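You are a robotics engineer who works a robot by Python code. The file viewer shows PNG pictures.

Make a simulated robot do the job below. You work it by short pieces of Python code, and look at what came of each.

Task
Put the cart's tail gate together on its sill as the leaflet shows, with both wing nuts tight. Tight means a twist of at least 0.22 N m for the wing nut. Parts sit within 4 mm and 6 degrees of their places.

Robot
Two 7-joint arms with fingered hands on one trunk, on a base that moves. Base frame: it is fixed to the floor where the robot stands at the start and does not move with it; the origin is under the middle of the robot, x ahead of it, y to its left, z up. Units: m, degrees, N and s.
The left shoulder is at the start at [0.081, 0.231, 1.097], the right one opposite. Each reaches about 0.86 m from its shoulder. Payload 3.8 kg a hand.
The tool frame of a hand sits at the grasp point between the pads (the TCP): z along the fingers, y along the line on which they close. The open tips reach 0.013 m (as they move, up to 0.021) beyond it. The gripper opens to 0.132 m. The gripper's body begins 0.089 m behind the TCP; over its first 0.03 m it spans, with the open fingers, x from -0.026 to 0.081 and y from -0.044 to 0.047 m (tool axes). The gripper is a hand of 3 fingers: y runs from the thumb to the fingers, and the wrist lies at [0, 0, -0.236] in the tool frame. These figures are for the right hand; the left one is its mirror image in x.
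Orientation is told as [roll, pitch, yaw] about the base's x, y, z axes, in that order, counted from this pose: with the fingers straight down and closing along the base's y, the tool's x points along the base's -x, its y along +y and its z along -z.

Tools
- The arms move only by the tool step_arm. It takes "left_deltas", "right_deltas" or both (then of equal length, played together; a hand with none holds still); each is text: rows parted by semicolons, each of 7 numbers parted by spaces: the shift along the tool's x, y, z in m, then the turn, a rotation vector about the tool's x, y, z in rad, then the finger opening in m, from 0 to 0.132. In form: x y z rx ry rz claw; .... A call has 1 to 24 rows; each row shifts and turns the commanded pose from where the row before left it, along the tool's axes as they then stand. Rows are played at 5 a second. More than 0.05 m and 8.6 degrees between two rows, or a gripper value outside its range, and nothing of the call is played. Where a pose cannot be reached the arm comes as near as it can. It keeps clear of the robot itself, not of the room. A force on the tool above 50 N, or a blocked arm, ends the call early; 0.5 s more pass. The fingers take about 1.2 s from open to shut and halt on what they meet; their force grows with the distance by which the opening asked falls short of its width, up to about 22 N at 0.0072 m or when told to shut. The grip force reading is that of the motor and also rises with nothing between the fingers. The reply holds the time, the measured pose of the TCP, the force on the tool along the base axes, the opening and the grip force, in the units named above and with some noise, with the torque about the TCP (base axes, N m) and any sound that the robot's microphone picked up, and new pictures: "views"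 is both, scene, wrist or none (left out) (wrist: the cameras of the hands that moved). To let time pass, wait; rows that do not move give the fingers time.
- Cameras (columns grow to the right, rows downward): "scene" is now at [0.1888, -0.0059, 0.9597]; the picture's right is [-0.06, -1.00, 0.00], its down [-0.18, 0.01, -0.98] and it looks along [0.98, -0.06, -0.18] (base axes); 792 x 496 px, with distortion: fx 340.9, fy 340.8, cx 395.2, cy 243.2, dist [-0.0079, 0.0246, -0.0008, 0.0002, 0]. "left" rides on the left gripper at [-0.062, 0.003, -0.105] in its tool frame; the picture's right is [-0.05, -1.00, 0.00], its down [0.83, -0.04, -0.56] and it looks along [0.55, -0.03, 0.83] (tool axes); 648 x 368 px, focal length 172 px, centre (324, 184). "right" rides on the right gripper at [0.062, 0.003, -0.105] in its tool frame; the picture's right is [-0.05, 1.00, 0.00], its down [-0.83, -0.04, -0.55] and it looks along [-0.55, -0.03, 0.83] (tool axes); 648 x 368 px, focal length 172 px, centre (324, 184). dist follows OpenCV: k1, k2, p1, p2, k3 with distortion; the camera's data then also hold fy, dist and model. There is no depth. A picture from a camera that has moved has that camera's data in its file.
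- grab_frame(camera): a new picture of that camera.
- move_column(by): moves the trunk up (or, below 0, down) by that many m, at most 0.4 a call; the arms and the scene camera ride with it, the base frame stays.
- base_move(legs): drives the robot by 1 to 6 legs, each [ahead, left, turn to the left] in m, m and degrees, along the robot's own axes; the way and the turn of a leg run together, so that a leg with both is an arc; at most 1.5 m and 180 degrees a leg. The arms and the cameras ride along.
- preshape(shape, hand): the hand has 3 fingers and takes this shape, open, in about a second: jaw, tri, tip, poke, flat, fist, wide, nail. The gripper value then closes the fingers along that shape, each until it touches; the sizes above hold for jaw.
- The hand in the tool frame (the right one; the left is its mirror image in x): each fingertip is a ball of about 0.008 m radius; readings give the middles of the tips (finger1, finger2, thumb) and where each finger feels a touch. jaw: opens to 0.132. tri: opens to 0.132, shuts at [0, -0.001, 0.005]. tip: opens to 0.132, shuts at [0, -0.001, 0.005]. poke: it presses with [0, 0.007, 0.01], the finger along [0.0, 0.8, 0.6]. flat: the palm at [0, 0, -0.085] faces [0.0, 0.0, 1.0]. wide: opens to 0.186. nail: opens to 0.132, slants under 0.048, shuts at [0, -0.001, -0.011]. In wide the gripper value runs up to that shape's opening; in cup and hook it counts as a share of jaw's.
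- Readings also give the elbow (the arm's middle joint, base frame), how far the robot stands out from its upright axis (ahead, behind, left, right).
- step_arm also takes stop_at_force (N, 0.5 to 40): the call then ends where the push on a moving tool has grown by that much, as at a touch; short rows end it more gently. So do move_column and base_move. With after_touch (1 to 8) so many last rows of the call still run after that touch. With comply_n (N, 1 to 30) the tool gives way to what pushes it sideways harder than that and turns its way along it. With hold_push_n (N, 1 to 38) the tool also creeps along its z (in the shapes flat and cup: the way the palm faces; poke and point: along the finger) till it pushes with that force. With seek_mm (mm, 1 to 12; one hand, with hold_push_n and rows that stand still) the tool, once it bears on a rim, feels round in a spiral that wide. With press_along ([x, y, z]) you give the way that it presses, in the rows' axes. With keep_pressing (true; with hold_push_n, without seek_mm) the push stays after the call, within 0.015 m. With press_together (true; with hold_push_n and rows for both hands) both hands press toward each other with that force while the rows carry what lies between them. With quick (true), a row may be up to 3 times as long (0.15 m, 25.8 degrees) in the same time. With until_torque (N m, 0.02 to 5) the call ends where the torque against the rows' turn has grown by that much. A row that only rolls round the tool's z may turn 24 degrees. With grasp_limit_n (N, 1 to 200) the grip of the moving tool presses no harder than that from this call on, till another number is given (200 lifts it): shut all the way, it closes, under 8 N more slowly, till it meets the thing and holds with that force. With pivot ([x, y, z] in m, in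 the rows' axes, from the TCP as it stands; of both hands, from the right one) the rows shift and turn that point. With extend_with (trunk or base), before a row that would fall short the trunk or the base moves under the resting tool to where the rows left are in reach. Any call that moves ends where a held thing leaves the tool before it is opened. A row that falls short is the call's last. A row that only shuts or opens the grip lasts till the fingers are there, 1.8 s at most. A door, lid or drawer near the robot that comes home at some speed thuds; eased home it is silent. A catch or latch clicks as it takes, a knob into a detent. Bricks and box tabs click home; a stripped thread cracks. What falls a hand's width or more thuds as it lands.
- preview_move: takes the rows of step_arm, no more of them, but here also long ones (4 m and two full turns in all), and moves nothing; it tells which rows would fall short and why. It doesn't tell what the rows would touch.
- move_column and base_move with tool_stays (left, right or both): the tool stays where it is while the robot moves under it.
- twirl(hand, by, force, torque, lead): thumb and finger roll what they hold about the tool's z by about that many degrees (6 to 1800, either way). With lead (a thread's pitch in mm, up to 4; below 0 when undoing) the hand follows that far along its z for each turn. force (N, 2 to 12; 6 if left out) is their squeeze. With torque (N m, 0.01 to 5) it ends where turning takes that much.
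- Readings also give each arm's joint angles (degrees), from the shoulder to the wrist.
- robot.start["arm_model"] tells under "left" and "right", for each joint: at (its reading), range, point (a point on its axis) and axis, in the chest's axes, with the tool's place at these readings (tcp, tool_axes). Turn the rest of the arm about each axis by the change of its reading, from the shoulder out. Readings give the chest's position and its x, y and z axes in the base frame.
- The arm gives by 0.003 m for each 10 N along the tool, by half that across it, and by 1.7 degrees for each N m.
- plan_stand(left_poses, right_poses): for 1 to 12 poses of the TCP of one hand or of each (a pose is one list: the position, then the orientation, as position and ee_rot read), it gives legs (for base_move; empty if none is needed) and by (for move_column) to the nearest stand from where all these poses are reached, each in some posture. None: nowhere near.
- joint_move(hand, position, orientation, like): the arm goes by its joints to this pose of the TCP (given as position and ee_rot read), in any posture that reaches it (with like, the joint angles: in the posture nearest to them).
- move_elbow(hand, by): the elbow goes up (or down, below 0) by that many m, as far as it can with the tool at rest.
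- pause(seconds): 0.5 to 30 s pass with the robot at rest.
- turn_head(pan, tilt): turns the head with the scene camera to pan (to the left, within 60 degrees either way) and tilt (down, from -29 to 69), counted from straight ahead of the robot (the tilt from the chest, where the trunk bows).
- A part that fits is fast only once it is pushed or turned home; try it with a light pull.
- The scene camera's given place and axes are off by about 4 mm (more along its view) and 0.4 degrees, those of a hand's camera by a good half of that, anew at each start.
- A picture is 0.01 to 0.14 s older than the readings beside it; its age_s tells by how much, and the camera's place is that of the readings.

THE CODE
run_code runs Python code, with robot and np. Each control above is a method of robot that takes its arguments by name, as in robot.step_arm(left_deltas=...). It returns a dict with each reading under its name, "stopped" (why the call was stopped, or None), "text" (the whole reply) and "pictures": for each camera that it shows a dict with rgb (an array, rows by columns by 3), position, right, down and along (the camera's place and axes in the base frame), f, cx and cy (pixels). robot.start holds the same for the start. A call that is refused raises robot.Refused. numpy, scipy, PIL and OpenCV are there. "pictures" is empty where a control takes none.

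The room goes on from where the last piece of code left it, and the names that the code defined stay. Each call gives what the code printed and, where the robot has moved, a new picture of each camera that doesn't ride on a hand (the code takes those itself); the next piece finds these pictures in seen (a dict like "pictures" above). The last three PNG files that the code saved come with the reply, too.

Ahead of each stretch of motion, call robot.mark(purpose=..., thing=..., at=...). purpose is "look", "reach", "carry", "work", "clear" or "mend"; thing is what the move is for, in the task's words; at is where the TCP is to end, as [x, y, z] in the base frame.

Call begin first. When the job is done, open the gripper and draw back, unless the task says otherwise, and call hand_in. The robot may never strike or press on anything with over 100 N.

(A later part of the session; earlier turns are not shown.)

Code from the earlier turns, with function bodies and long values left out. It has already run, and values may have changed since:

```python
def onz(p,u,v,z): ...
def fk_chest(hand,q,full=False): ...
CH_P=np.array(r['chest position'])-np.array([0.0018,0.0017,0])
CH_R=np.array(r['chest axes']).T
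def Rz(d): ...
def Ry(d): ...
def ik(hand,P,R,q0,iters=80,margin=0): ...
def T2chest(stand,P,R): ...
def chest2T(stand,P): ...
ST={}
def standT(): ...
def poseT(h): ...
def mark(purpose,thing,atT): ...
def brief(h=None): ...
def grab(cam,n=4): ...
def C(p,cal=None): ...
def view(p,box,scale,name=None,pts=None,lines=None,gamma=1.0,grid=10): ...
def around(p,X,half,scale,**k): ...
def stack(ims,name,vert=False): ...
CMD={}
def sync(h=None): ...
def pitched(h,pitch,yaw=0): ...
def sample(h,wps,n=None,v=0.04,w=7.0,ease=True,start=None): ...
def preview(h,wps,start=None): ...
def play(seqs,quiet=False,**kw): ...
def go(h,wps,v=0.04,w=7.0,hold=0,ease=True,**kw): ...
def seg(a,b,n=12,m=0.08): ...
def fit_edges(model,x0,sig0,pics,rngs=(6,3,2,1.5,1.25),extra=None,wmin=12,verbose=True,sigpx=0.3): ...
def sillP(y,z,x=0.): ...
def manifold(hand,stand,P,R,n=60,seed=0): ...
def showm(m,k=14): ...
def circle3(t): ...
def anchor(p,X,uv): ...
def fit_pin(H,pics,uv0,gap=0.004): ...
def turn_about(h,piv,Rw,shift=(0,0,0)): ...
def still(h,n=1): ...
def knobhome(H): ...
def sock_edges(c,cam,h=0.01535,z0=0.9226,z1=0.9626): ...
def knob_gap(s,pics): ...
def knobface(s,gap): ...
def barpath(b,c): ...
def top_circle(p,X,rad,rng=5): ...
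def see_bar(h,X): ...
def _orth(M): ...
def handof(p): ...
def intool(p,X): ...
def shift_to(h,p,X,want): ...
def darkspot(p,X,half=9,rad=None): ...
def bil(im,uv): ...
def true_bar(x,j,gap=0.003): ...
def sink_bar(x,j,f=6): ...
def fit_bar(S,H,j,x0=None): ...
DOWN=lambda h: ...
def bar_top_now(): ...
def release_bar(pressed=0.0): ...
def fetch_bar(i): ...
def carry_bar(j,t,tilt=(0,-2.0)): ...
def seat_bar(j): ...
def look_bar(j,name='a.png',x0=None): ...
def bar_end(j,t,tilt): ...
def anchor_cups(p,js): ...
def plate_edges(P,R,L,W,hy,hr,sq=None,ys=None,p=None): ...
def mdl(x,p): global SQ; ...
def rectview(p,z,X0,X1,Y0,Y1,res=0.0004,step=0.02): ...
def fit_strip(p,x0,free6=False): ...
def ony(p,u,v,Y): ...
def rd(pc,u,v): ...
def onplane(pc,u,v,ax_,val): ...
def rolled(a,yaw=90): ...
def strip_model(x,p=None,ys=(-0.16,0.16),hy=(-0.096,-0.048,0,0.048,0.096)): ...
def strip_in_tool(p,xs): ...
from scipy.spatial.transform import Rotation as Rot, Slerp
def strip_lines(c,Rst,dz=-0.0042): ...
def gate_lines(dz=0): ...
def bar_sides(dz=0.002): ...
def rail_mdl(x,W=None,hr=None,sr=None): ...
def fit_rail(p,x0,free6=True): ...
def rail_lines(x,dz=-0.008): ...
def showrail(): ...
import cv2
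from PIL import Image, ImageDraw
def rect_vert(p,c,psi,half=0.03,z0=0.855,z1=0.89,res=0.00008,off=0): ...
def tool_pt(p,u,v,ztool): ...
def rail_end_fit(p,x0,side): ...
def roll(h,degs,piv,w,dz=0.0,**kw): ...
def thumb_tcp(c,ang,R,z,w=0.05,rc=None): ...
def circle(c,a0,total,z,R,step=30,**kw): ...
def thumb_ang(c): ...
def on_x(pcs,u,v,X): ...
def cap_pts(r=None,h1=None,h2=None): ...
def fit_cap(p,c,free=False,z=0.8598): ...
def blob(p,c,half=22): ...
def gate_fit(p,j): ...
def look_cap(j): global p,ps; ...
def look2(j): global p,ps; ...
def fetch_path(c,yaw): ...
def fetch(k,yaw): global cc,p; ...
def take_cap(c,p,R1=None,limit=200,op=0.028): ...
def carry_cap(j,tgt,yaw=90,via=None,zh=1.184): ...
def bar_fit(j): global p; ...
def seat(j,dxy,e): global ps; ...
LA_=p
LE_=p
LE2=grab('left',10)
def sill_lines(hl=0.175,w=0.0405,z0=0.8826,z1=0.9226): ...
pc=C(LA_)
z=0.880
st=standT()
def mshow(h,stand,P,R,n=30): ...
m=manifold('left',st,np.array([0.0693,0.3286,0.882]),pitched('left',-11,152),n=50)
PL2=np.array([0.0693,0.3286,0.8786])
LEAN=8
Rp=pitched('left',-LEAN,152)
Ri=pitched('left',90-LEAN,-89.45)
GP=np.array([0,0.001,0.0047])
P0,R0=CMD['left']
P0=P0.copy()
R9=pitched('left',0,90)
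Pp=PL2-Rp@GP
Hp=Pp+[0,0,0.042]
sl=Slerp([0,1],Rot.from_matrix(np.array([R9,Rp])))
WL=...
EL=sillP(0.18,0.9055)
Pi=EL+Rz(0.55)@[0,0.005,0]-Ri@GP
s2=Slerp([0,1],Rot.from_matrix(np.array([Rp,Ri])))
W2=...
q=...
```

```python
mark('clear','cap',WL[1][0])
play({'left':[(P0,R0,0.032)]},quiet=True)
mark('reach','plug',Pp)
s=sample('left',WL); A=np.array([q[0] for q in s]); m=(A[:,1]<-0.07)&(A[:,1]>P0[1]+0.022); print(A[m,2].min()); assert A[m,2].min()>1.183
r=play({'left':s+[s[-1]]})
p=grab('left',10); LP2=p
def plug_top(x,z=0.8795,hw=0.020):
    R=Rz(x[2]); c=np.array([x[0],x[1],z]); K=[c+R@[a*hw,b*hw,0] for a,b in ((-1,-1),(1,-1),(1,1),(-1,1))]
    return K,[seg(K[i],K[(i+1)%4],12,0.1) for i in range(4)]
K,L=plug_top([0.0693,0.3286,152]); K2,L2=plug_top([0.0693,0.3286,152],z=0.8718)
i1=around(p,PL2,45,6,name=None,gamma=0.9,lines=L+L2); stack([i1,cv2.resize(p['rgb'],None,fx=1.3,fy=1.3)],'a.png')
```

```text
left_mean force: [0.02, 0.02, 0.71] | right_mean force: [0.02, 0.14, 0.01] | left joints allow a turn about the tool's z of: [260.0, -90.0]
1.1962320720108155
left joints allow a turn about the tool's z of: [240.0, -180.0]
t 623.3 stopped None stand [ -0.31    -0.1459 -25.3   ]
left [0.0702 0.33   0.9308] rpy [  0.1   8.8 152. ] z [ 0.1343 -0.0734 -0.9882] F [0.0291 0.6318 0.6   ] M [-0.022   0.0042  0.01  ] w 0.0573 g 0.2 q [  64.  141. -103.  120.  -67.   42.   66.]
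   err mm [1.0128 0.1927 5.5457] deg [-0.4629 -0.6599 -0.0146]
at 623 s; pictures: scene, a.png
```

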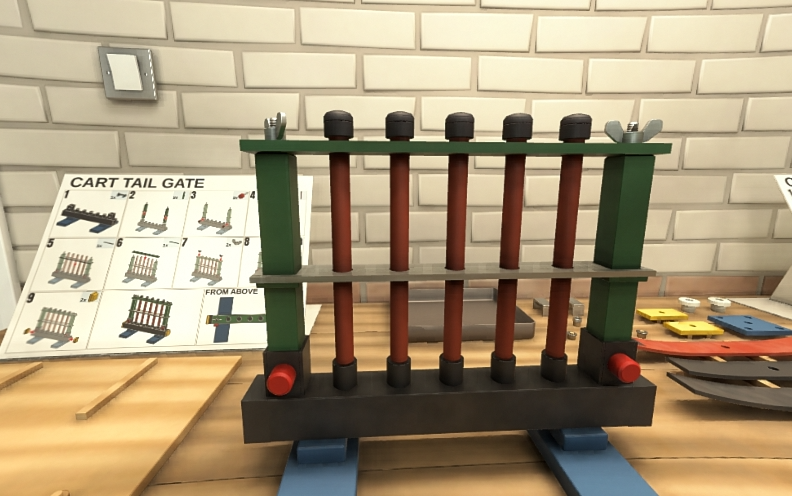

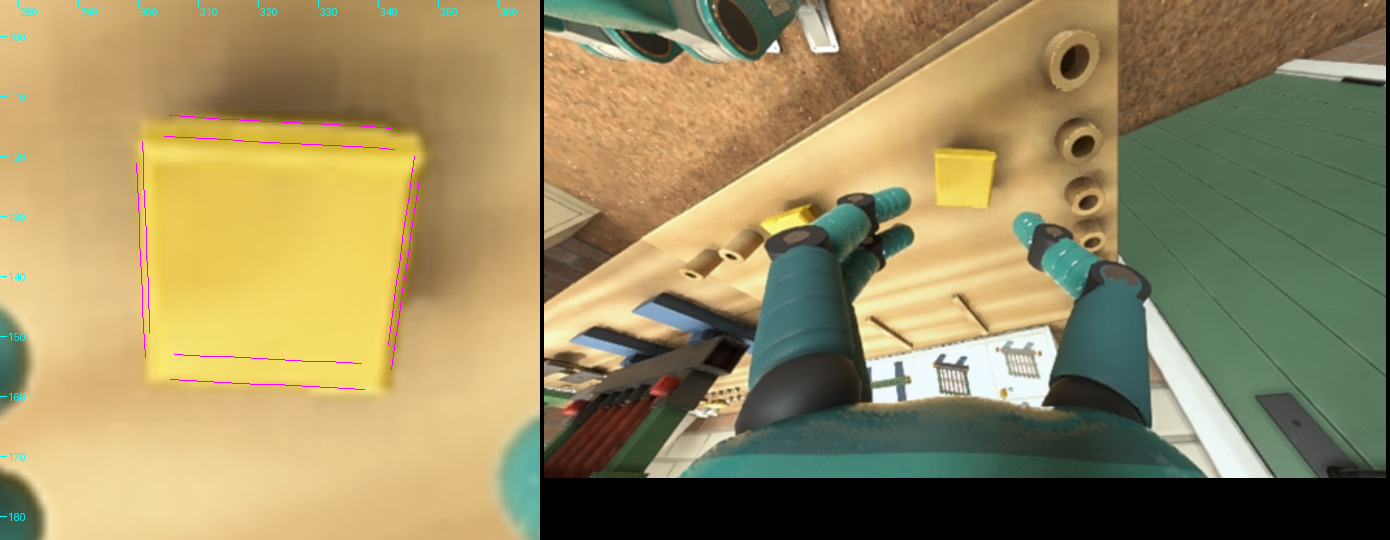

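```python
sync('left'); P0,R0=CMD['left']; P0=P0.copy()
G=Pp+Rp@[0.001,0,0]; d=G-P0; print(d)
fr=[(0.5,0.1),(1,0.3),(1,0.52),(1,0.72),(1,0.87),(1,0.96),(1,1),(1,1)]
r=play({'left':[(P0+d*[a,a,b],Rp,0.056) for a,b in fr]})
p=grab('left',10)
def plug_fit(p,x0,z=0.8795):
    pc=C(p)
    def mdl(x,p):
        K,L=plug_top(x,z); K2,L2=plug_top(x,z-0.0077)
        i=int(np.argmax([ (l.mean(0)-np.array([x[0],x[1],z]))[:2]@(pc['position'][:2]-x[:2]) for l in L]))
        return [L[k] for k in range(4) if k!=i]+[L2[i]]
    x,sd=fit_edges(mdl,np.array(x0,float),[.003,.003,3],[p],rngs=(5,3,2),wmin=10)
    return x,mdl(x,p)
x,L=plug_fit(p,[0.0693,0.3286,152]); print(x,intool(p,np.r_[x[:2],0.8768]))
around(p,PL2,50,7,name='a.png',gamma=0.9,lines=L);
```

```text
[-0.0001 -0.0007 -0.0474]
left joints allow a turn about the tool's z of: [240.0, -210.0]
t 625.3 stopped None stand [ -0.31    -0.1459 -25.3   ]
left [0.0711 0.3283 0.8811] rpy [  0.1   7.5 151.9] z [ 0.1143 -0.063  -0.9914] F [-0.7008 -0.0944 -0.4   ] M [-0.0151  0.0165  0.03  ] w 0.0561 g 0.0 q [  63.  134. -109.  118.  -71.   34.   70.]
   err mm [ 1.0406 -1.0617 -2.2934] deg [ 0.1477  0.4879 -0.1135]
   left 39 of 48 med 0.15
[  0.0705   0.329  152.4662] [-0.0018 -0.0007  0.0047]
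at 625 s; pictures: scene, a.png
```

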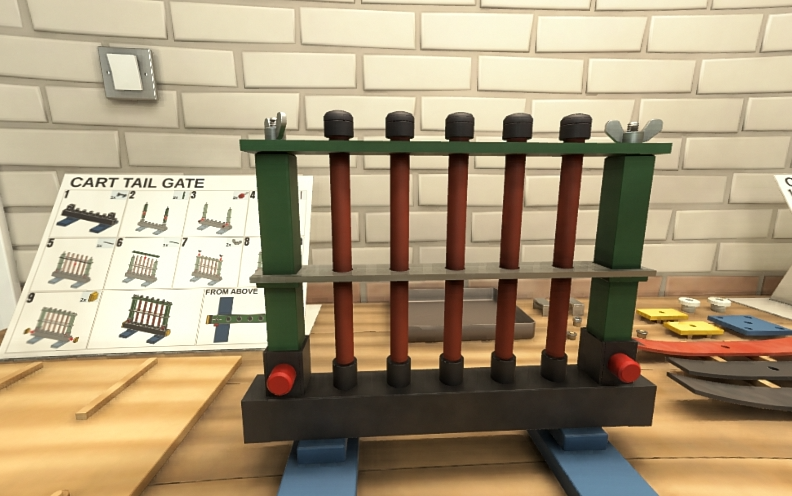

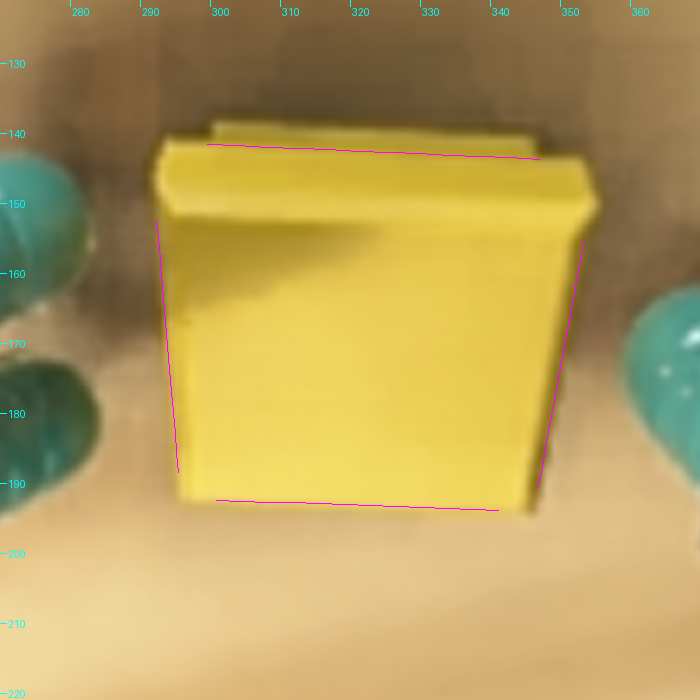

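```python
Q,R0=CMD['left']; Q=Q+[0,0,0.0013]+R0@[0.0004,-0.0012,0]
r=play({'left':[(Q,R0,0.046),(Q,R0,0.038),(Q,R0,0.0),(Q,R0,0.0),(Q,R0,0.0)]},grasp_limit_n=200)
print(ST['left_touch'],ST['left_fingertips'])
p=grab('left',12); LPG=p; x,L=plug_fit(p,x); print(x,intool(p,np.r_[x[:2],0.8768]))
around(p,PL2,50,7,name='a.png',gamma=0.9,lines=L);
```

```text
left_mean force: [-0.14, -0.01, -0.23] | left_touch: [[-0.0107, 0.0201, 0.0052], [0.0125, 0.0198, 0.0053], [0.0005, -0.0195, 0.003]] | right_mean force: [0.28, -0.15, 0.31] | left joints allow a turn about the tool's z of: [240.0, -210.0]
t 627.0 stopped None stand [ -0.31    -0.1459 -25.3   ]
left [0.0727 0.3302 0.8837] rpy [  0.1   7.4 151.9] z [ 0.1128 -0.0622 -0.9917] F [ 0.0254 -0.8242  0.1   ] M [0.   0.   0.01] w 0.0362 g 22.1 q [  63.  134. -109.  118.  -71.   34.   69.]
   err mm [ 1.767  -0.0164 -1.0491] deg [ 0.1947  0.5761 -0.1134]
[[-0.0107, 0.0201, 0.0052], [0.0125, 0.0198, 0.0053], [0.0005, -0.0195, 0.003]] [[-0.0117, 0.0257, 0.0042], [0.0116, 0.0261, 0.0054], [-0.0006, -0.0254, 0.0031]]
   left 44 of 48 med 0.3
[  0.071    0.328  151.7926] [-0.002   0.0011  0.0066]
at 627 s; pictures: scene, a.png
```

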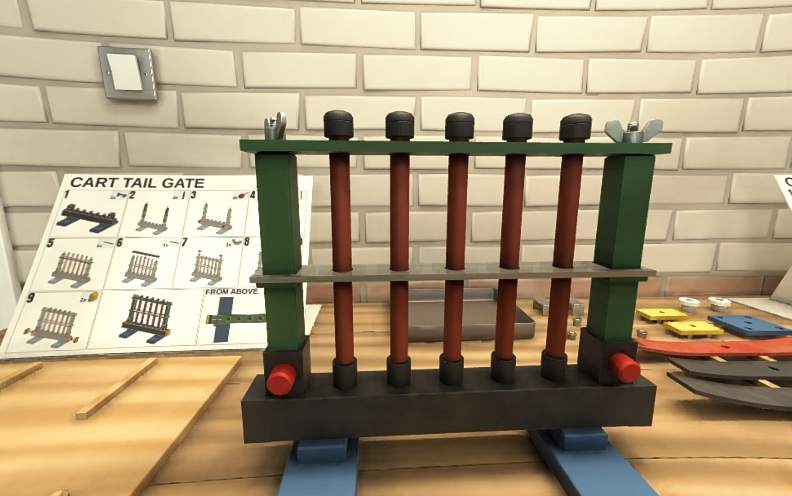

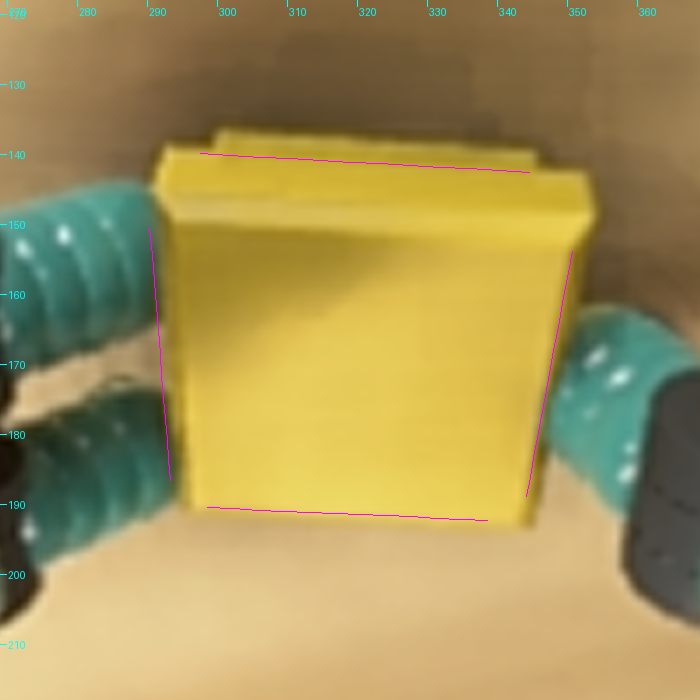

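```python
Ph,Rh=poseT('left'); Rrel=Rh.T@pitched('left',0,151.8); PT=np.array([-0.002,0.0008,0.0066])
print(np.degrees(Rot.from_matrix(Rrel).as_rotvec()))
Rpl=pitched('left',90,-89.45); Ri=Rpl@Rrel.T
Pi=sillP(0.18+0.005,0.904)-Ri@PT; ax=Rz(0.55)@np.array([0,1.,0])
sync('left'); P0,R0=CMD['left']; P0=P0.copy()
s2=Slerp([0,1],Rot.from_matrix(np.array([R0,Ri])))
W2=[(P0+[0,0,0.04],R0,0.0),(np.array([0.10,0.23,0.975]),s2(0.3).as_matrix(),0.0),(np.array([0.14,0.08,0.97]),s2(0.72).as_matrix(),0.0),(Pi+ax*0.06+[0,0,0.012],Ri,0.0),(Pi+ax*0.03,Ri,0.0)]
mark('carry','plug',Pi)
r=go('left',W2,hold=2)
print(ST['left_touch'])
p=grab('left',12); ps=grab('scene',12)
def sill_end(sg,c=None,hw=0.02,yaw=0.55):
    c=sillP(sg*0.18,0.9035) if c is None else c; R=Rz(yaw)
    return [np.array([c+R@[a*h,0,b*h] for a,b in ((-1,-1),(1,-1),(1,1),(-1,1),(-1,-1))]) for h in (hw,hw-0.003)]
i1=view(p,(270,90,380,205),6,None,gamma=0.7,lines=sill_end(1)); i2=around(ps,sillP(0.195,0.90),(55,57),6,name=None,gamma=0.7,lines=sill_end(1)); stack([i1,i2],'a.png')
```

```text
[ 0.0934 -7.4001  0.0934]
left_mean force: [0.09, -0.51, -0.22] | left_touch: [[-0.0105, 0.0207, 0.0053], [0.0112, 0.0198, 0.0048], [-0.0006, -0.0202, 0.003]] | right_mean force: [0.07, 0.24, 0.11] | left joints allow a turn about the tool's z of: [360.0, -60.0]
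t 632.5 stopped None stand [ -0.31    -0.1459 -25.3   ]
left [ 0.1592 -0.0417  0.9008] rpy [  3.5 -82.7 -92.6] z [ 0.0161 -0.9918 -0.1268] F [ 0.8932  0.1488 -0.9   ] M [-0.0096 -0.0027 -0.01  ] w 0.0363 g 21.5 q [ 52.  89. -98. 100.  36.  57. 113.]
   err mm [ 0.5205 -1.4191 -2.0679] deg [-0.1066 -0.533   0.2222]
[[-0.0105, 0.0207, 0.0053], [0.0112, 0.0198, 0.0048], [-0.0006, -0.0202, 0.003]]
at 633 s; pictures: scene, a.png
```

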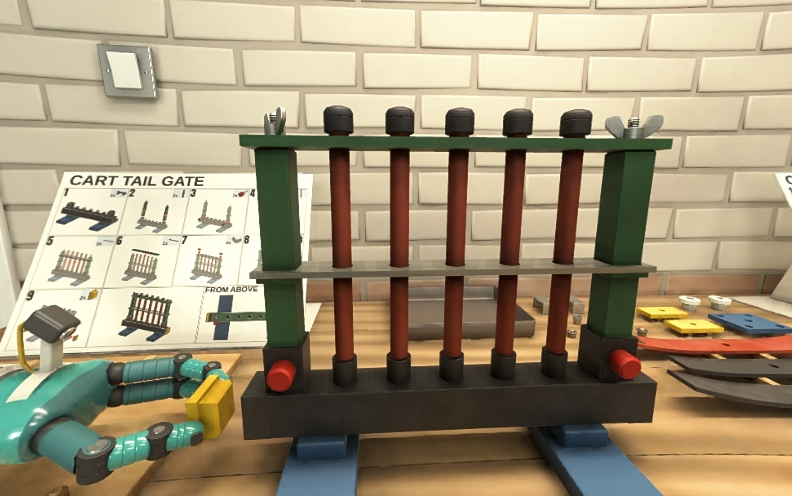

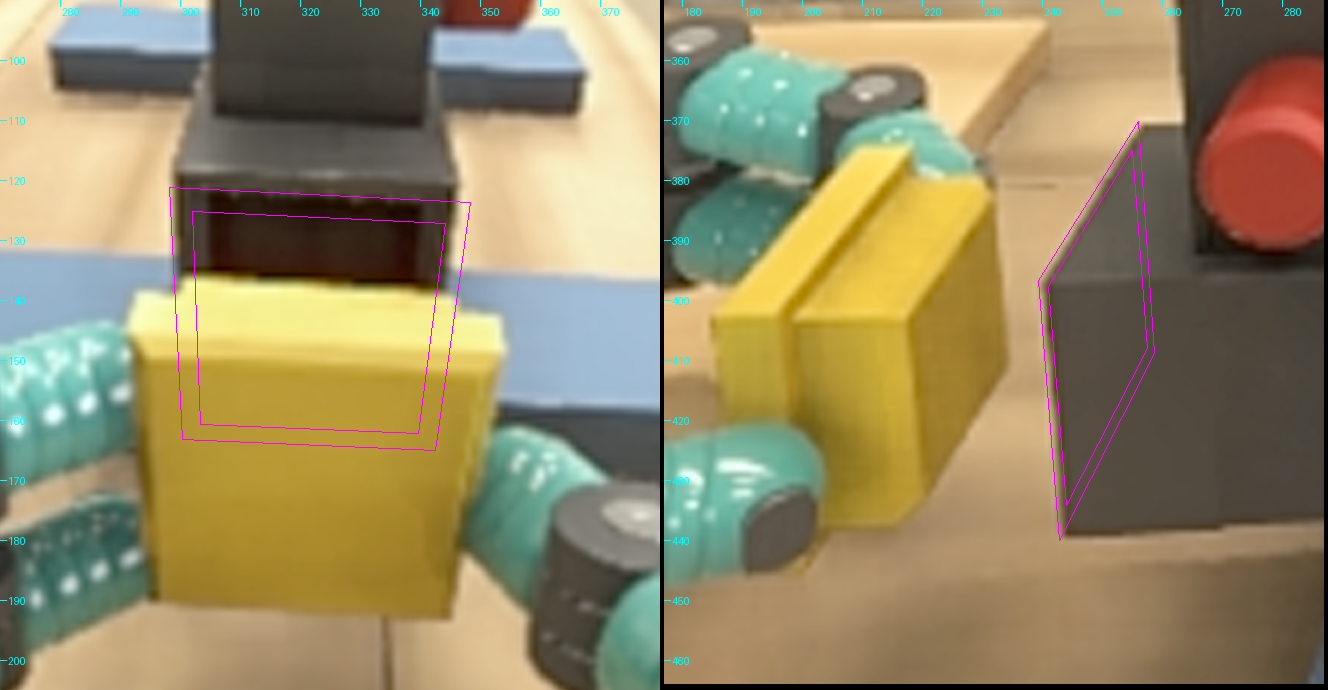

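```python
stack([view(ps,(178,368,262,448),10,None,gamma=0.8),view(p,(286,105,360,160),11,None,gamma=0.9)],'a.png')
pcs=C(ps); print(pcs['position'])
```

```text
[-0.1205 -0.1955  1.0962]
at 633 s; pictures: a.png
```

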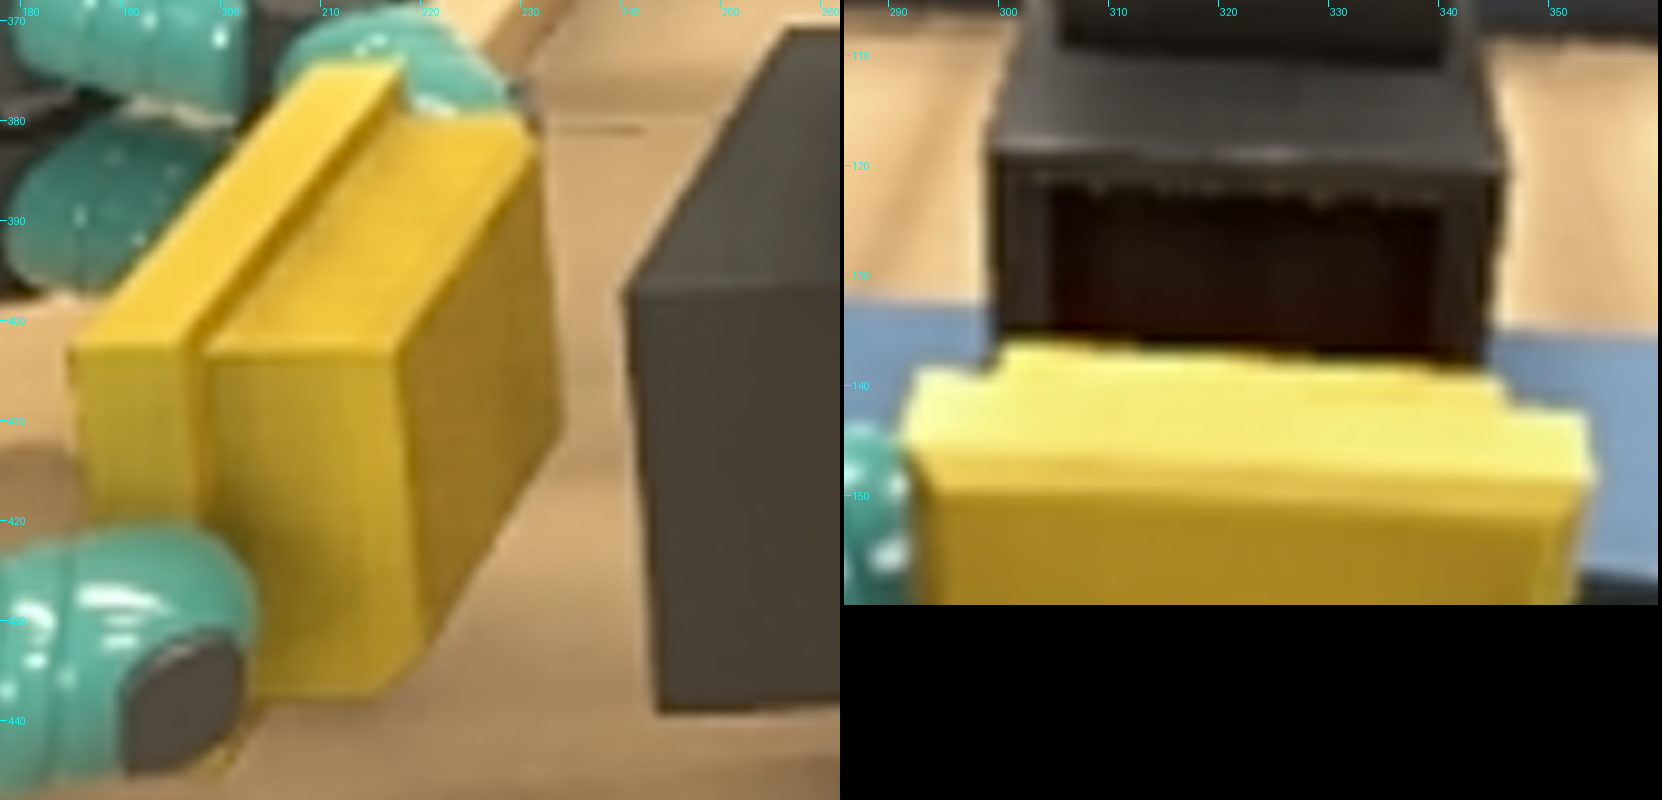

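```python
pc=C(p)
# hand camera: sill's top end edge (40 mm) and flange's inner top edge (40 mm)
def by_width(pc,a,b,w,n):
    "edge of width w lying in a plane with normal n: both end points"
    da,db=rd(pc,*a),rd(pc,*b); n=np.array(n,float); da=da/(da@n); db=db/(db@n); t=w/np.linalg.norm(da-db)*np.sign(rd(pc,*a)@n)
    return pc['position']+da*t,pc['position']+db*t
A,B=by_width(pc,(298.7,118.3),(346.2,120.3),0.040,[0,-1,-0.7]); print('sill edge',A.round(4),B.round(4),((A+B)/2).round(4))
A2,B2=by_width(pc,(292.2,138.3),(353.4,142.3),0.040,[0,-1,-0.7]); print('flange edge',A2.round(4),B2.round(4),((A2+B2)/2).round(4))
for nm,a,b,z in (('sill',(298.7,118.3),(346.2,120.3),0.9235),('flange',(292.2,138.3),(353.4,142.3),0.9215),('spigot',(300.2,135.9),(345.9,138.9),0.918)):
    A,B=onz(pc,*a,z),onz(pc,*b,z); print(nm,A.round(4),B.round(4),((A+B)/2).round(4),np.linalg.norm(A-B).round(4),np.degrees(np.arctan2(*(A-B)[1::-1])).round(2))
Xc=0.1605
print('scene sill',[onplane(pcs,u,v,0,Xc+dx).round(4) for u,v,dx in ((240,396.7,-.02),(243.6,439.4,-.02),(256.5,370.8,.02))])
print('scene flange',[onplane(pcs,u,v,0,Xc+dx).round(4) for u,v,dx in ((184.7,402.4,-.02),(196.3,402.2,-.02),(200.5,445.2,-.02),(218.5,373.8,.02),(209,374.2,.02))])
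print('scene spigot',[onplane(pcs,u,v,0,Xc+dx).round(4) for u,v,dx in ((199,403.3,-.0165),(213,403,-.0165),(215.3,437.9,-.0165),(229.3,379.5,.0165),(217.7,403.2,-.0145),(220.7,433.8,-.0145),(234.5,411,.0145),(232,382.8,.0145))])
print(poseT('left')[0]+poseT('left')[1]@PT)
```

```text
sill edge [ 0.1808 -0.0916  0.9223] [ 0.1408 -0.0918  0.9226] [ 0.1608 -0.0917  0.9224]
flange edge [ 0.1795 -0.0503  0.9245] [ 0.1395 -0.05    0.9241] [ 0.1595 -0.0502  0.9243]
sill [ 0.1803 -0.0883  0.9235] [ 0.1411 -0.0895  0.9235] [ 0.1607 -0.0889  0.9235] 0.0392 1.73
flange [ 0.1807 -0.0563  0.9215] [ 0.1385 -0.0551  0.9215] [ 0.1596 -0.0557  0.9215] 0.0422 -1.68
spigot [ 0.1768 -0.0678  0.918 ] [ 0.1423 -0.0668  0.918 ] [ 0.1595 -0.0673  0.918 ] 0.0344 -1.73
scene sill [array([ 0.1405, -0.0824,  0.9231]), array([ 0.1405, -0.0826,  0.8837]), array([ 0.1805, -0.0821,  0.9226])]
scene flange [array([ 0.1405, -0.0386,  0.9199]), array([ 0.1405, -0.0476,  0.9197]), array([ 0.1405, -0.0476,  0.8803]), array([ 0.1805, -0.0474,  0.9208]), array([ 0.1805, -0.0388,  0.9207])]
scene spigot [array([ 0.144 , -0.0476,  0.9162]), array([ 0.144 , -0.0588,  0.9159]), array([ 0.144 , -0.0581,  0.8835]), array([ 0.177 , -0.0583,  0.9167]), array([ 0.146 , -0.0615,  0.9142]), array([ 0.146 , -0.0618,  0.8855]), array([ 0.175 , -0.0615,  0.8857]), array([ 0.175 , -0.0613,  0.9145])]
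[ 0.1601 -0.0485  0.902 ]
at 633 s; pictures: none, as the robot has not moved
```

```python
sync('left'); P0,R0=CMD['left']; P0=P0.copy(); c0=P0+R0@PT
d=np.array([0.0012,0,0.0026]); R1=Ry(1.4)@R0
rows=[(c0+d*a-ax*0.017*b-(Ry(1.4*a)@R0)@PT,Ry(1.4*a)@R0,0.0) for a,b in ((0.5,0.2),(1,0.55),(1,0.85),(1,1),(1,1))]
r=play({'left':rows})
p=grab('left',12); ps=grab('scene',12)
stack([view(ps,(195,360,279,448),9,None,gamma=0.8),view(p,(286,110,360,165),11,None,gamma=0.9)],'a.png')
```

```text
left_touch: [[-0.0104, 0.02, 0.0049], [0.0123, 0.02, 0.0048], [0.0001, -0.0195, 0.0032]] | left joints allow a turn about the tool's z of: [360.0, -60.0]
t 633.7 stopped None stand [ -0.31    -0.1459 -25.3   ]
left [ 0.1605 -0.0565  0.9027] rpy [ -9.8 -82.4 -79.3] z [ 0.0141 -0.9914 -0.1303] F [-0.3413  0.8388 -0.2   ] M [-0.004   0.0508  0.04  ] w 0.0363 g 21.5 q [ 53.  88. -98. 101.  37.  54. 115.]
   err mm [-0.0542  2.1884 -0.7222] deg [0.1771 0.3374 0.1091]
at 634 s; pictures: scene, a.png
```

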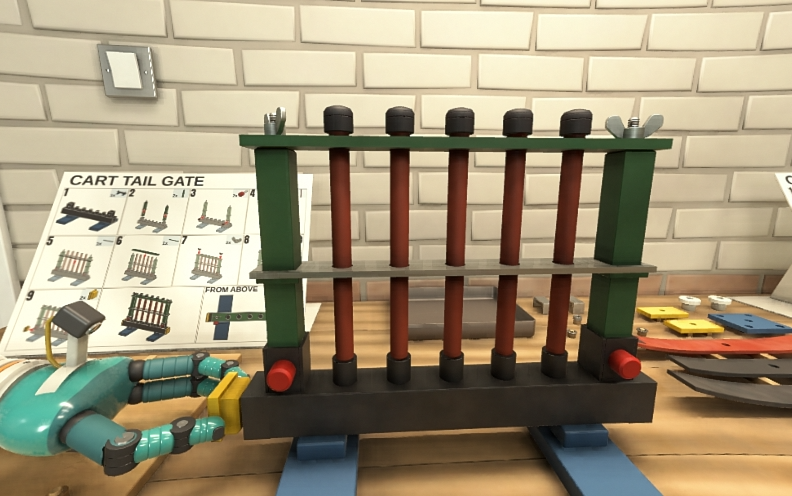

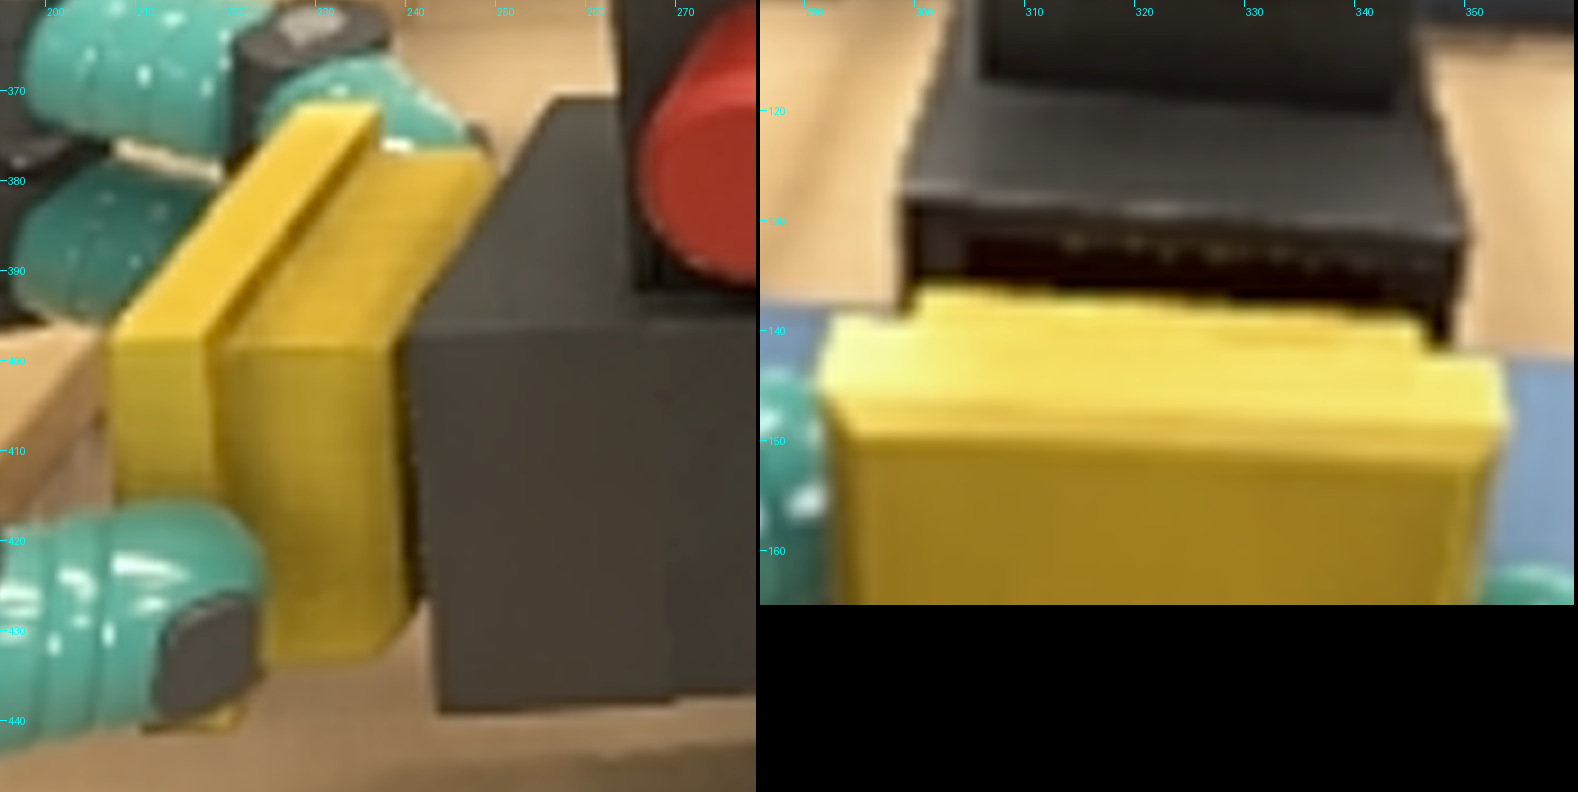

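```python
pc=C(p); pcs=C(ps)
for nm,a,b,z in (('sill',(298.6,127.4),(350.3,131.5),0.9235),('flange',(292.4,138.2),(353.4,142.4),0.9255),('spigot',(300.2,135.7),(345.9,139.0),0.922)):
    A,B=onz(pc,*a,z),onz(pc,*b,z); print(nm,((A+B)/2).round(4),np.linalg.norm(A-B).round(4),np.degrees(np.arctan2(*(A-B)[1::-1])).round(2),np.degrees(np.arctan2(b[1]-a[1],b[0]-a[0])).round(1))
print('scene sill',[onplane(pcs,u,v,0,Xc+dx).round(4) for u,v,dx in ((240,396.7,-.02),(243.6,439.4,-.02),(256.5,370.8,.02))])
print('scene flange',[onplane(pcs,u,v,0,Xc+dx).round(4) for u,v,dx in ((207,397.7,-.02),(218.3,397.5,-.02),(221,441,-.02),(237.3,371.2,.02))])
print('scene spigot',[onplane(pcs,u,v,0,Xc+dx).round(4) for u,v,dx in ((221,398.7,-.0165),(236.5,433.4,-.0165),(248,376.4,.0165),(238.7,398.7,-.0145))])
```

```text
sill [ 0.1598 -0.0897  0.9235] 0.04 0.41 4.5
flange [ 0.1605 -0.0678  0.9255] 0.0408 1.37 3.9
spigot [ 0.1606 -0.0793  0.922 ] 0.0335 1.06 4.1
scene sill [array([ 0.1405, -0.0824,  0.9231]), array([ 0.1405, -0.0826,  0.8837]), array([ 0.1805, -0.0821,  0.9226])]
scene flange [array([ 0.1405, -0.0563,  0.9233]), array([ 0.1405, -0.0652,  0.9231]), array([ 0.1405, -0.0643,  0.8832]), array([ 0.1805, -0.0646,  0.9228])]
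scene spigot [array([ 0.144 , -0.0655,  0.9196]), array([ 0.144 , -0.0757,  0.8868]), array([ 0.177 , -0.0753,  0.9193]), array([ 0.146 , -0.0789,  0.9176])]
at 634 s; pictures: none, as the robot has not moved
```

```python
sync('left'); P0,R0=CMD['left']; P0=P0.copy()
mark('work','plug',P0-ax*0.018)
pa=[float(v) for v in (R0.T@(-ax)).round(4)]; print(pa)
r=play({'left':[(P0,R0,0.0)]*3},hold_push_n=18,seek_mm=2.5,press_along=pa)
p=grab('left',12); ps=grab('scene',12); print(ST['left_touch'])
stack([view(ps,(195,360,279,448),9,None,gamma=0.8),view(p,(286,110,360,165),11,None,gamma=0.9)],'a.png')
```

```text
[-0.1302, -0.0076, 0.9915]
left_mean force: [0.5, 5.58, 0.95] | left_touch: [[-0.0113, 0.0195, 0.0047], [0.0122, 0.0202, 0.0053], [-0.0001, -0.0202, 0.0033]] | right_mean force: [-0.01, -0.11, 0.01] | left joints allow a turn about the tool's z of: [360.0, -60.0] | the left tool went since the first touch: [-0.0008, -0.0009, 0.0003] | heard: snap | stopped in row 3 (left hand): it sank and bears again, or is held from two sides; the commanded pose is now the measured one
t 636.8 stopped stopped in row 3 (left hand): it sank and bears again, or is held from two sides; the commanded pose is now the measured one stand [ -0.31    -0.1462 -25.3   ]
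left [ 0.1596 -0.0766  0.9021] rpy [ -6.  -81.8 -82.5] z [ 0.0248 -0.9896 -0.1418] F [-0.401   4.3554  0.7   ] M [-0.0123  0.0069 -0.02  ] w 0.0363 g 21.6 q [ 53.  87. -96. 103.  38.  50. 114.]
   err mm [0. 0. 0.] deg [0. 0. 0.]
[[-0.0113, 0.0195, 0.0047], [0.0122, 0.0202, 0.0053], [-0.0001, -0.0202, 0.0033]]
at 637 s; pictures: scene, a.png
```

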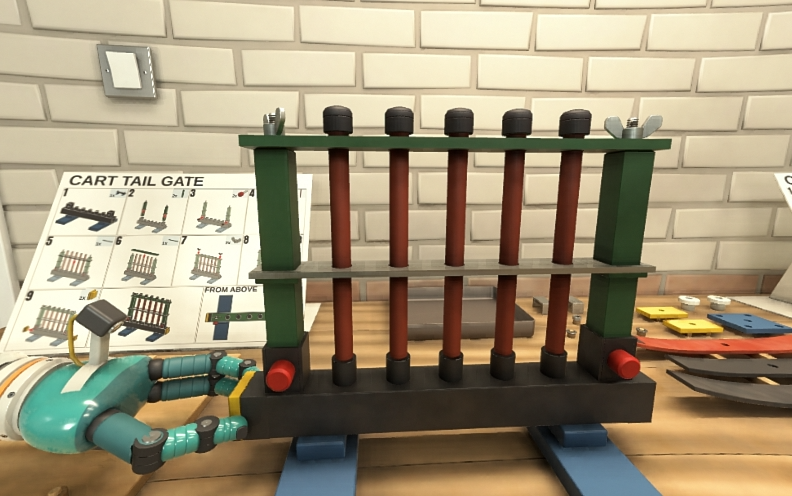

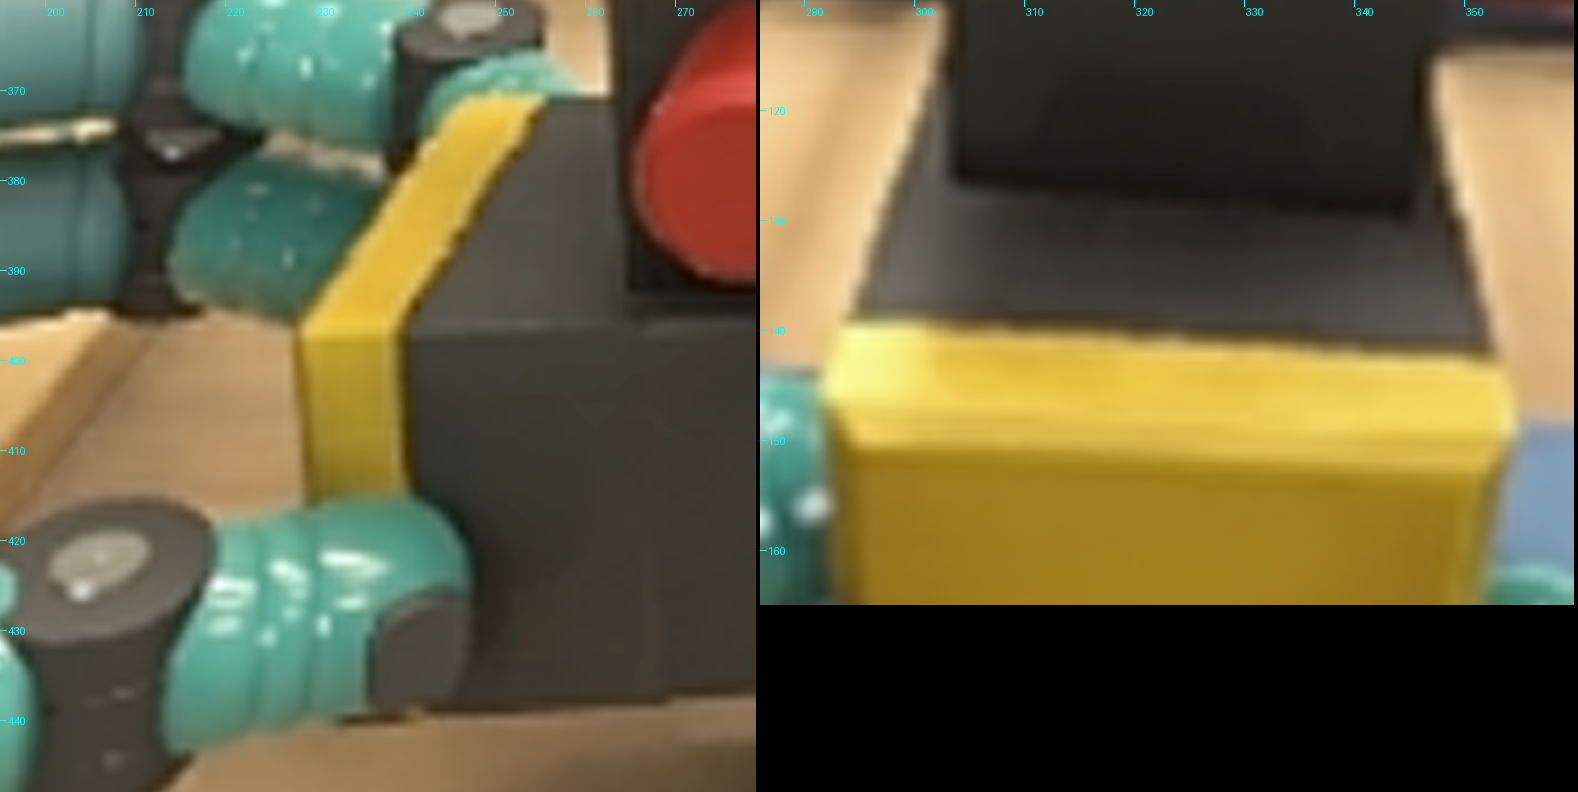

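```python
brief('right')
PL1=np.array([0.0556,0.1782,0.8786])
x,L=plug_fit(LE2,[0.0556,0.1782,82.8]); print(x); x,L=plug_fit(LE_,[0.0556,0.1782,82.8]); print(x)
for stand in ([-0.32,-0.146,30],[-0.32,-0.05,15],[-0.32,0.03,0],[-0.32,0.1,0]):
    print(stand)
    for yw in (82.8,-7.2,172.8):
        print(' yaw',yw); mshow('right',stand,PL1+[0,0,0.005],pitched('right',-8,yw),n=16)
for stand in ([-0.32,-0.262,0],[-0.32,-0.18,0],[-0.32,-0.33,-10],[-0.32,-0.2,10]):
    print(stand); m=manifold('right',stand,np.array([0.1633,-0.448,0.903]),pitched('right',82,90.5),n=30); showm(m[m[:,5]<0],8)
```

```text
t 636.8 stopped stopped in row 3 (left hand): it sank and bears again, or is held from two sides; the commanded pose is now the measured one stand [ -0.31    -0.1462 -25.3   ]
right [-0.0262 -0.5629  1.101 ] rpy [   1.8   23.3 -179.2] z [ 0.3958 -0.0259 -0.918 ] F [ 0.0545 -0.1924  0.1   ] M [0.   0.   0.02] w 0.0386 g 0.0 q [ 68.  82. -33. 122.  92. -88. 122.]
   left 37 of 48 med 0.13
[ 0.0557  0.1775 83.1325]
   left 46 of 48 med 0.16
[ 0.0553  0.1775 82.4905]
[-0.32, -0.146, 30]
 yaw 82.8
   -1 3 [ 109   -2 -117   36  133  -76   87   -1   -7  121   21] elbow z 109.0 121.0
   1 1 [  92   -2  -67   36 -103   94  -88    1   -8  114   21] elbow z 114.0 114.0
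 yaw -7.2
   1 3 [101  10 -96  50 -65  72   2   5 -11 120  33] elbow z 108.0 120.0
 yaw 172.8
   -1 2 [ 89   7 -71  60  71 -90  17   4 -12 114  25] elbow z 114.0 129.0
   1 2 [  96    8  -83   60  -97   82 -161    5  -11  117   11] elbow z 108.0 117.0
[-0.32, -0.05, 15]
 yaw 82.8
   -1 1 [  87   -1  -64   56   71 -100   94    1   -8  112   15] elbow z 112.0 112.0
   1 1 [  91    1  -72   57 -100   95  -85    2   -8  114   20] elbow z 114.0 114.0
 yaw -7.2
   -1 1 [  67  -12  -25   62   32 -115  167   -4   -8  103    0] elbow z 103.0 103.0
   1 2 [ 95   9 -82  63 -82  80   3   5 -12 117  32] elbow z 117.0 123.0
 yaw 172.8
   -1 2 [ 87   6 -71  74  69 -92  15   4 -12 113  23] elbow z 113.0 132.0
   1 2 [  97    8  -84   74  -98   81 -162    4  -11  118   10] elbow z 110.0 118.0
[-0.32, 0.03, 0]
 yaw 82.8
   -1 1 [  87   -3  -67   64   71 -100   89   -1   -8  112   15] elbow z 112.0 112.0
   1 1 [ 93  -1 -76  64 -98  93 -90   0  -8 115  22] elbow z 115.0 115.0
 yaw -7.2
   -1 1 [  67  -12  -36   66   42 -114  164   -5   -7  103    1] elbow z 103.0 103.0
   1 4 [ 99   6 -86  67 -79  78  -4   1 -11 118  29] elbow z 104.0 130.0
 yaw 172.8
   -1 2 [ 87   4 -72  80  68 -92   9   0 -12 112  23] elbow z 112.0 133.0
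   1 2 [  98    7  -84   81  -99   80 -168    1  -11  118    4] elbow z 112.0 118.0
[-0.32, 0.1, 0]
 yaw 82.8
   -1 1 [  82   10  -67   82   72 -103   93    1   -8  110   12] elbow z 110.0 110.0
   1 1 [ 90  12 -77  82 -98  93 -85   2  -8 115  22] elbow z 115.0 115.0
 yaw -7.2
   1 4 [ 88  18 -76  83 -90  85  -1   2 -12 115  30] elbow z 102.0 133.0
 yaw 172.8
   -1 2 [ 82  16 -71  96  67 -94  11   1 -12 111  21] elbow z 111.0 137.0
   1 2 [  92   18  -82   96 -103   83 -166    2  -11  117    6] elbow z 108.0 117.0
[-0.32, -0.262, 0]
    [  37   19   20   62   92 -107    4  -12  -60   93    8]
    [  36   23   13   62   99 -102    3  -13  -62   94   13]
    [  36   24   12   62   99 -102    3  -13  -62   94   13]
    [ 37  42 -21  62 131 -84  -5 -13 -69  99  31]
    [ 48  55 -56  63 162 -74 -20 -11 -72 105   2]
    [  69   59 -100   63 -164  -73  -40   -6  -72  112    0]
    [  69   59 -100   63 -164  -73  -40   -6  -72  112    0]
    [  69   59 -100   63 -163  -74  -40   -6  -72  113    1]
    [  79   55 -122   63 -147  -78  -49   -4  -69  115   17]
[-0.32, -0.18, 0]
    [  41   29   22   47   93 -113   -4  -11  -56   97    2]
    [  39   35    8   47  108 -107   -6  -11  -58   98    8]
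    [  39   38    0   47  115 -103   -7  -12  -60   99   12]
    [ 42  49 -28  47 140 -94 -14 -12 -63 102  21]
    [ 48  55 -51  48 159 -89 -22 -11 -64 105   5]
    [  66   59 -101   48 -164  -89  -39   -7  -64  111    0]
    [  67   59 -101   48 -163  -89  -39   -7  -64  111    1]
    [  67   59 -102   48 -163  -89  -40   -7  -64  111    1]
    [  74   56 -120   48 -149  -91  -46   -5  -62  113   15]
[-0.32, -0.33, -10]
    [  47    7   14   54   82 -103    1  -13  -62   95   12]
    [ 46  10   7  54  89 -99   1 -13 -63  95  16]
    [ 46  13   1  54  95 -96   1 -13 -65  96  19]
    [ 50  28 -33  54 128 -80  -5 -13 -71  99  35]
    [ 59  37 -60  54 155 -72 -16 -11 -74 104   9]
    [ 62  38 -69  55 164 -70 -20 -10 -74 105   0]
    [  76   39 -102   55 -164  -70  -36   -7  -73  111    0]
    [  77   39 -103   55 -163  -71  -36   -7  -73  111    1]
    [  85   36 -123   54 -143  -75  -45   -5  -71  114   21]
[-0.32, -0.2, 10]
    [  28   27   35   65   94 -114    4  -11  -56   93    1]
    [  23   37   18   65  111 -103    2  -12  -61   94   12]
    [ 21  43   8  65 121 -97  -2 -13 -63  96  18]
    [ 21  52  -7  65 135 -89  -8 -13 -66  99  26]
    [ 28  66 -36  65 160 -80 -21 -11 -69 105   4]
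    [ 30  67 -41  65 164 -80 -23 -11 -69 106   0]
    [  57   75  -94   66 -163  -80  -44   -5  -68  114    1]
    [  57   75  -94   66 -163  -80  -44   -5  -68  114    1]
    [  58   75  -96   66 -162  -80  -45   -5  -68  114    2]
    [  73   71 -125   66 -146  -85  -55   -2  -65  117   18]
at 637 s; pictures: none, as the robot has not moved
```

```python
pc=C(LP2); print('door foot',[onz(pc,u,v,0.0).round(2) for u,v in ((441.5,102),(562,55))])
Image.fromarray(cv2.resize(LP2['rgb'],None,fx=2,fy=2)).save('a.png')
sync(); P0,R0=CMD['left']; P0=P0.copy(); Q0,S0=CMD['right']; Q0=Q0.copy()
WLr=[(P0+ax*0.04+[0,0,0.004],R0,0.058),(np.array([0.16,0.04,0.965]),s2(0.8).as_matrix(),0.05),(np.array([0.165,0.13,1.02]),s2(0.5).as_matrix(),0.04)]
preview('left',[(a,b) for a,b,_ in WLr])
S2=[-0.33,0.04,0]; Rq=pitched('right',-8,82.8)
def back(stand,P,R):
    s=standT(); Q=Rz(s[2]-stand[2]); return Q@(np.array(P)-[stand[0],stand[1],0])+[s[0],s[1],0],Q@R
Pm,Rm=back(S2,[0.035,0.09,1.0],pitched('right',0,82.8)); print(Pm)
Pq=np.array([0.0555,0.1775,0.8786])-Rq@GP
WRr=[(np.array([0.0,-0.42,1.04]),Slerp([0,1],Rot.from_matrix(np.array([S0,Rm])))(0.55).as_matrix(),0.045),(Pm,Rm,0.056)]
preview('right',[(a,b) for a,b,_ in WRr]+[back(S2,Pq+[0,0,0.045],Rq),back(S2,Pq,Rq)])
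q=np.array(ST['right_joint angles']); st=standT()
for P,R,_ in sample('right',WRr+[(*back(S2,Pq+[0,0,0.045],Rq),0),(*back(S2,Pq,Rq),0)])[::2]:
    q,e=ik('right',*T2chest(st,P,R),q); pts=fk_chest('right',q,True)[2]
    print(P.round(3),R[:,2].round(2),q.round(),round(e,4),chest2T(st,pts[3]).round(2),chest2T(st,pts[6]).round(2))
```

```text
door foot [array([0.56, 0.82, 0.  ]), array([0.56, 1.33, 0.  ])]
every row is in reach
left fingertips at the last pose, as now bent (base frame): [[0.689, -0.019, 1.038], [0.709, -0.02, 1.025], [0.688, 0.026, 1.01]]
[ 0.0414 -0.257   1.    ]
every row is in reach
right fingertips at the last pose, as now bent (base frame): [[0.57, -0.292, 0.879], [0.552, -0.308, 0.882], [0.523, -0.258, 0.882]]
[-0.025 -0.552  1.095] [ 0.38 -0.02 -0.92] [ 70.  79. -35. 122.  91. -90. 121.] 0.0 [-0.36 -0.69  1.22] [-0.09 -0.55  1.26]
[-0.015 -0.496  1.068] [ 0.3   0.02 -0.95] [ 74.  69. -41. 123.  90. -94. 117.] 0.0001 [-0.3  -0.68  1.2 ] [-0.07 -0.5   1.24]
[-0.002 -0.431  1.044] [ 0.2   0.04 -0.98] [ 79.  57. -47. 121.  88. -98. 113.] 0.0001 [-0.24 -0.66  1.19] [-0.04 -0.44  1.22]
[ 0.014 -0.353  1.025] [ 0.11  0.03 -0.99] [  84.   42.  -54.  114.   88. -101.  110.] 0.0 [-0.17 -0.6   1.18] [-0.01 -0.36  1.21]
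[ 0.035 -0.272  1.006] [ 0.02  0.01 -1.  ] [  90.   27.  -60.  102.   87. -102.  102.] 0.0 [-0.11 -0.53  1.18] [ 0.03 -0.27  1.19]
[ 0.078 -0.206  0.966] [-0.04 -0.07 -1.  ] [  94.   10.  -66.   80.   84. -100.   95.] 0.0 [-0.08 -0.44  1.17] [ 0.09 -0.19  1.15]
[ 0.097 -0.186  0.901] [-0.07 -0.12 -0.99] [ 92.   1. -72.  66.  80. -97.  90.] 0.0002 [-0.07 -0.39  1.15] [ 0.11 -0.16  1.08]
at 637 s; pictures: scene, a.png
```

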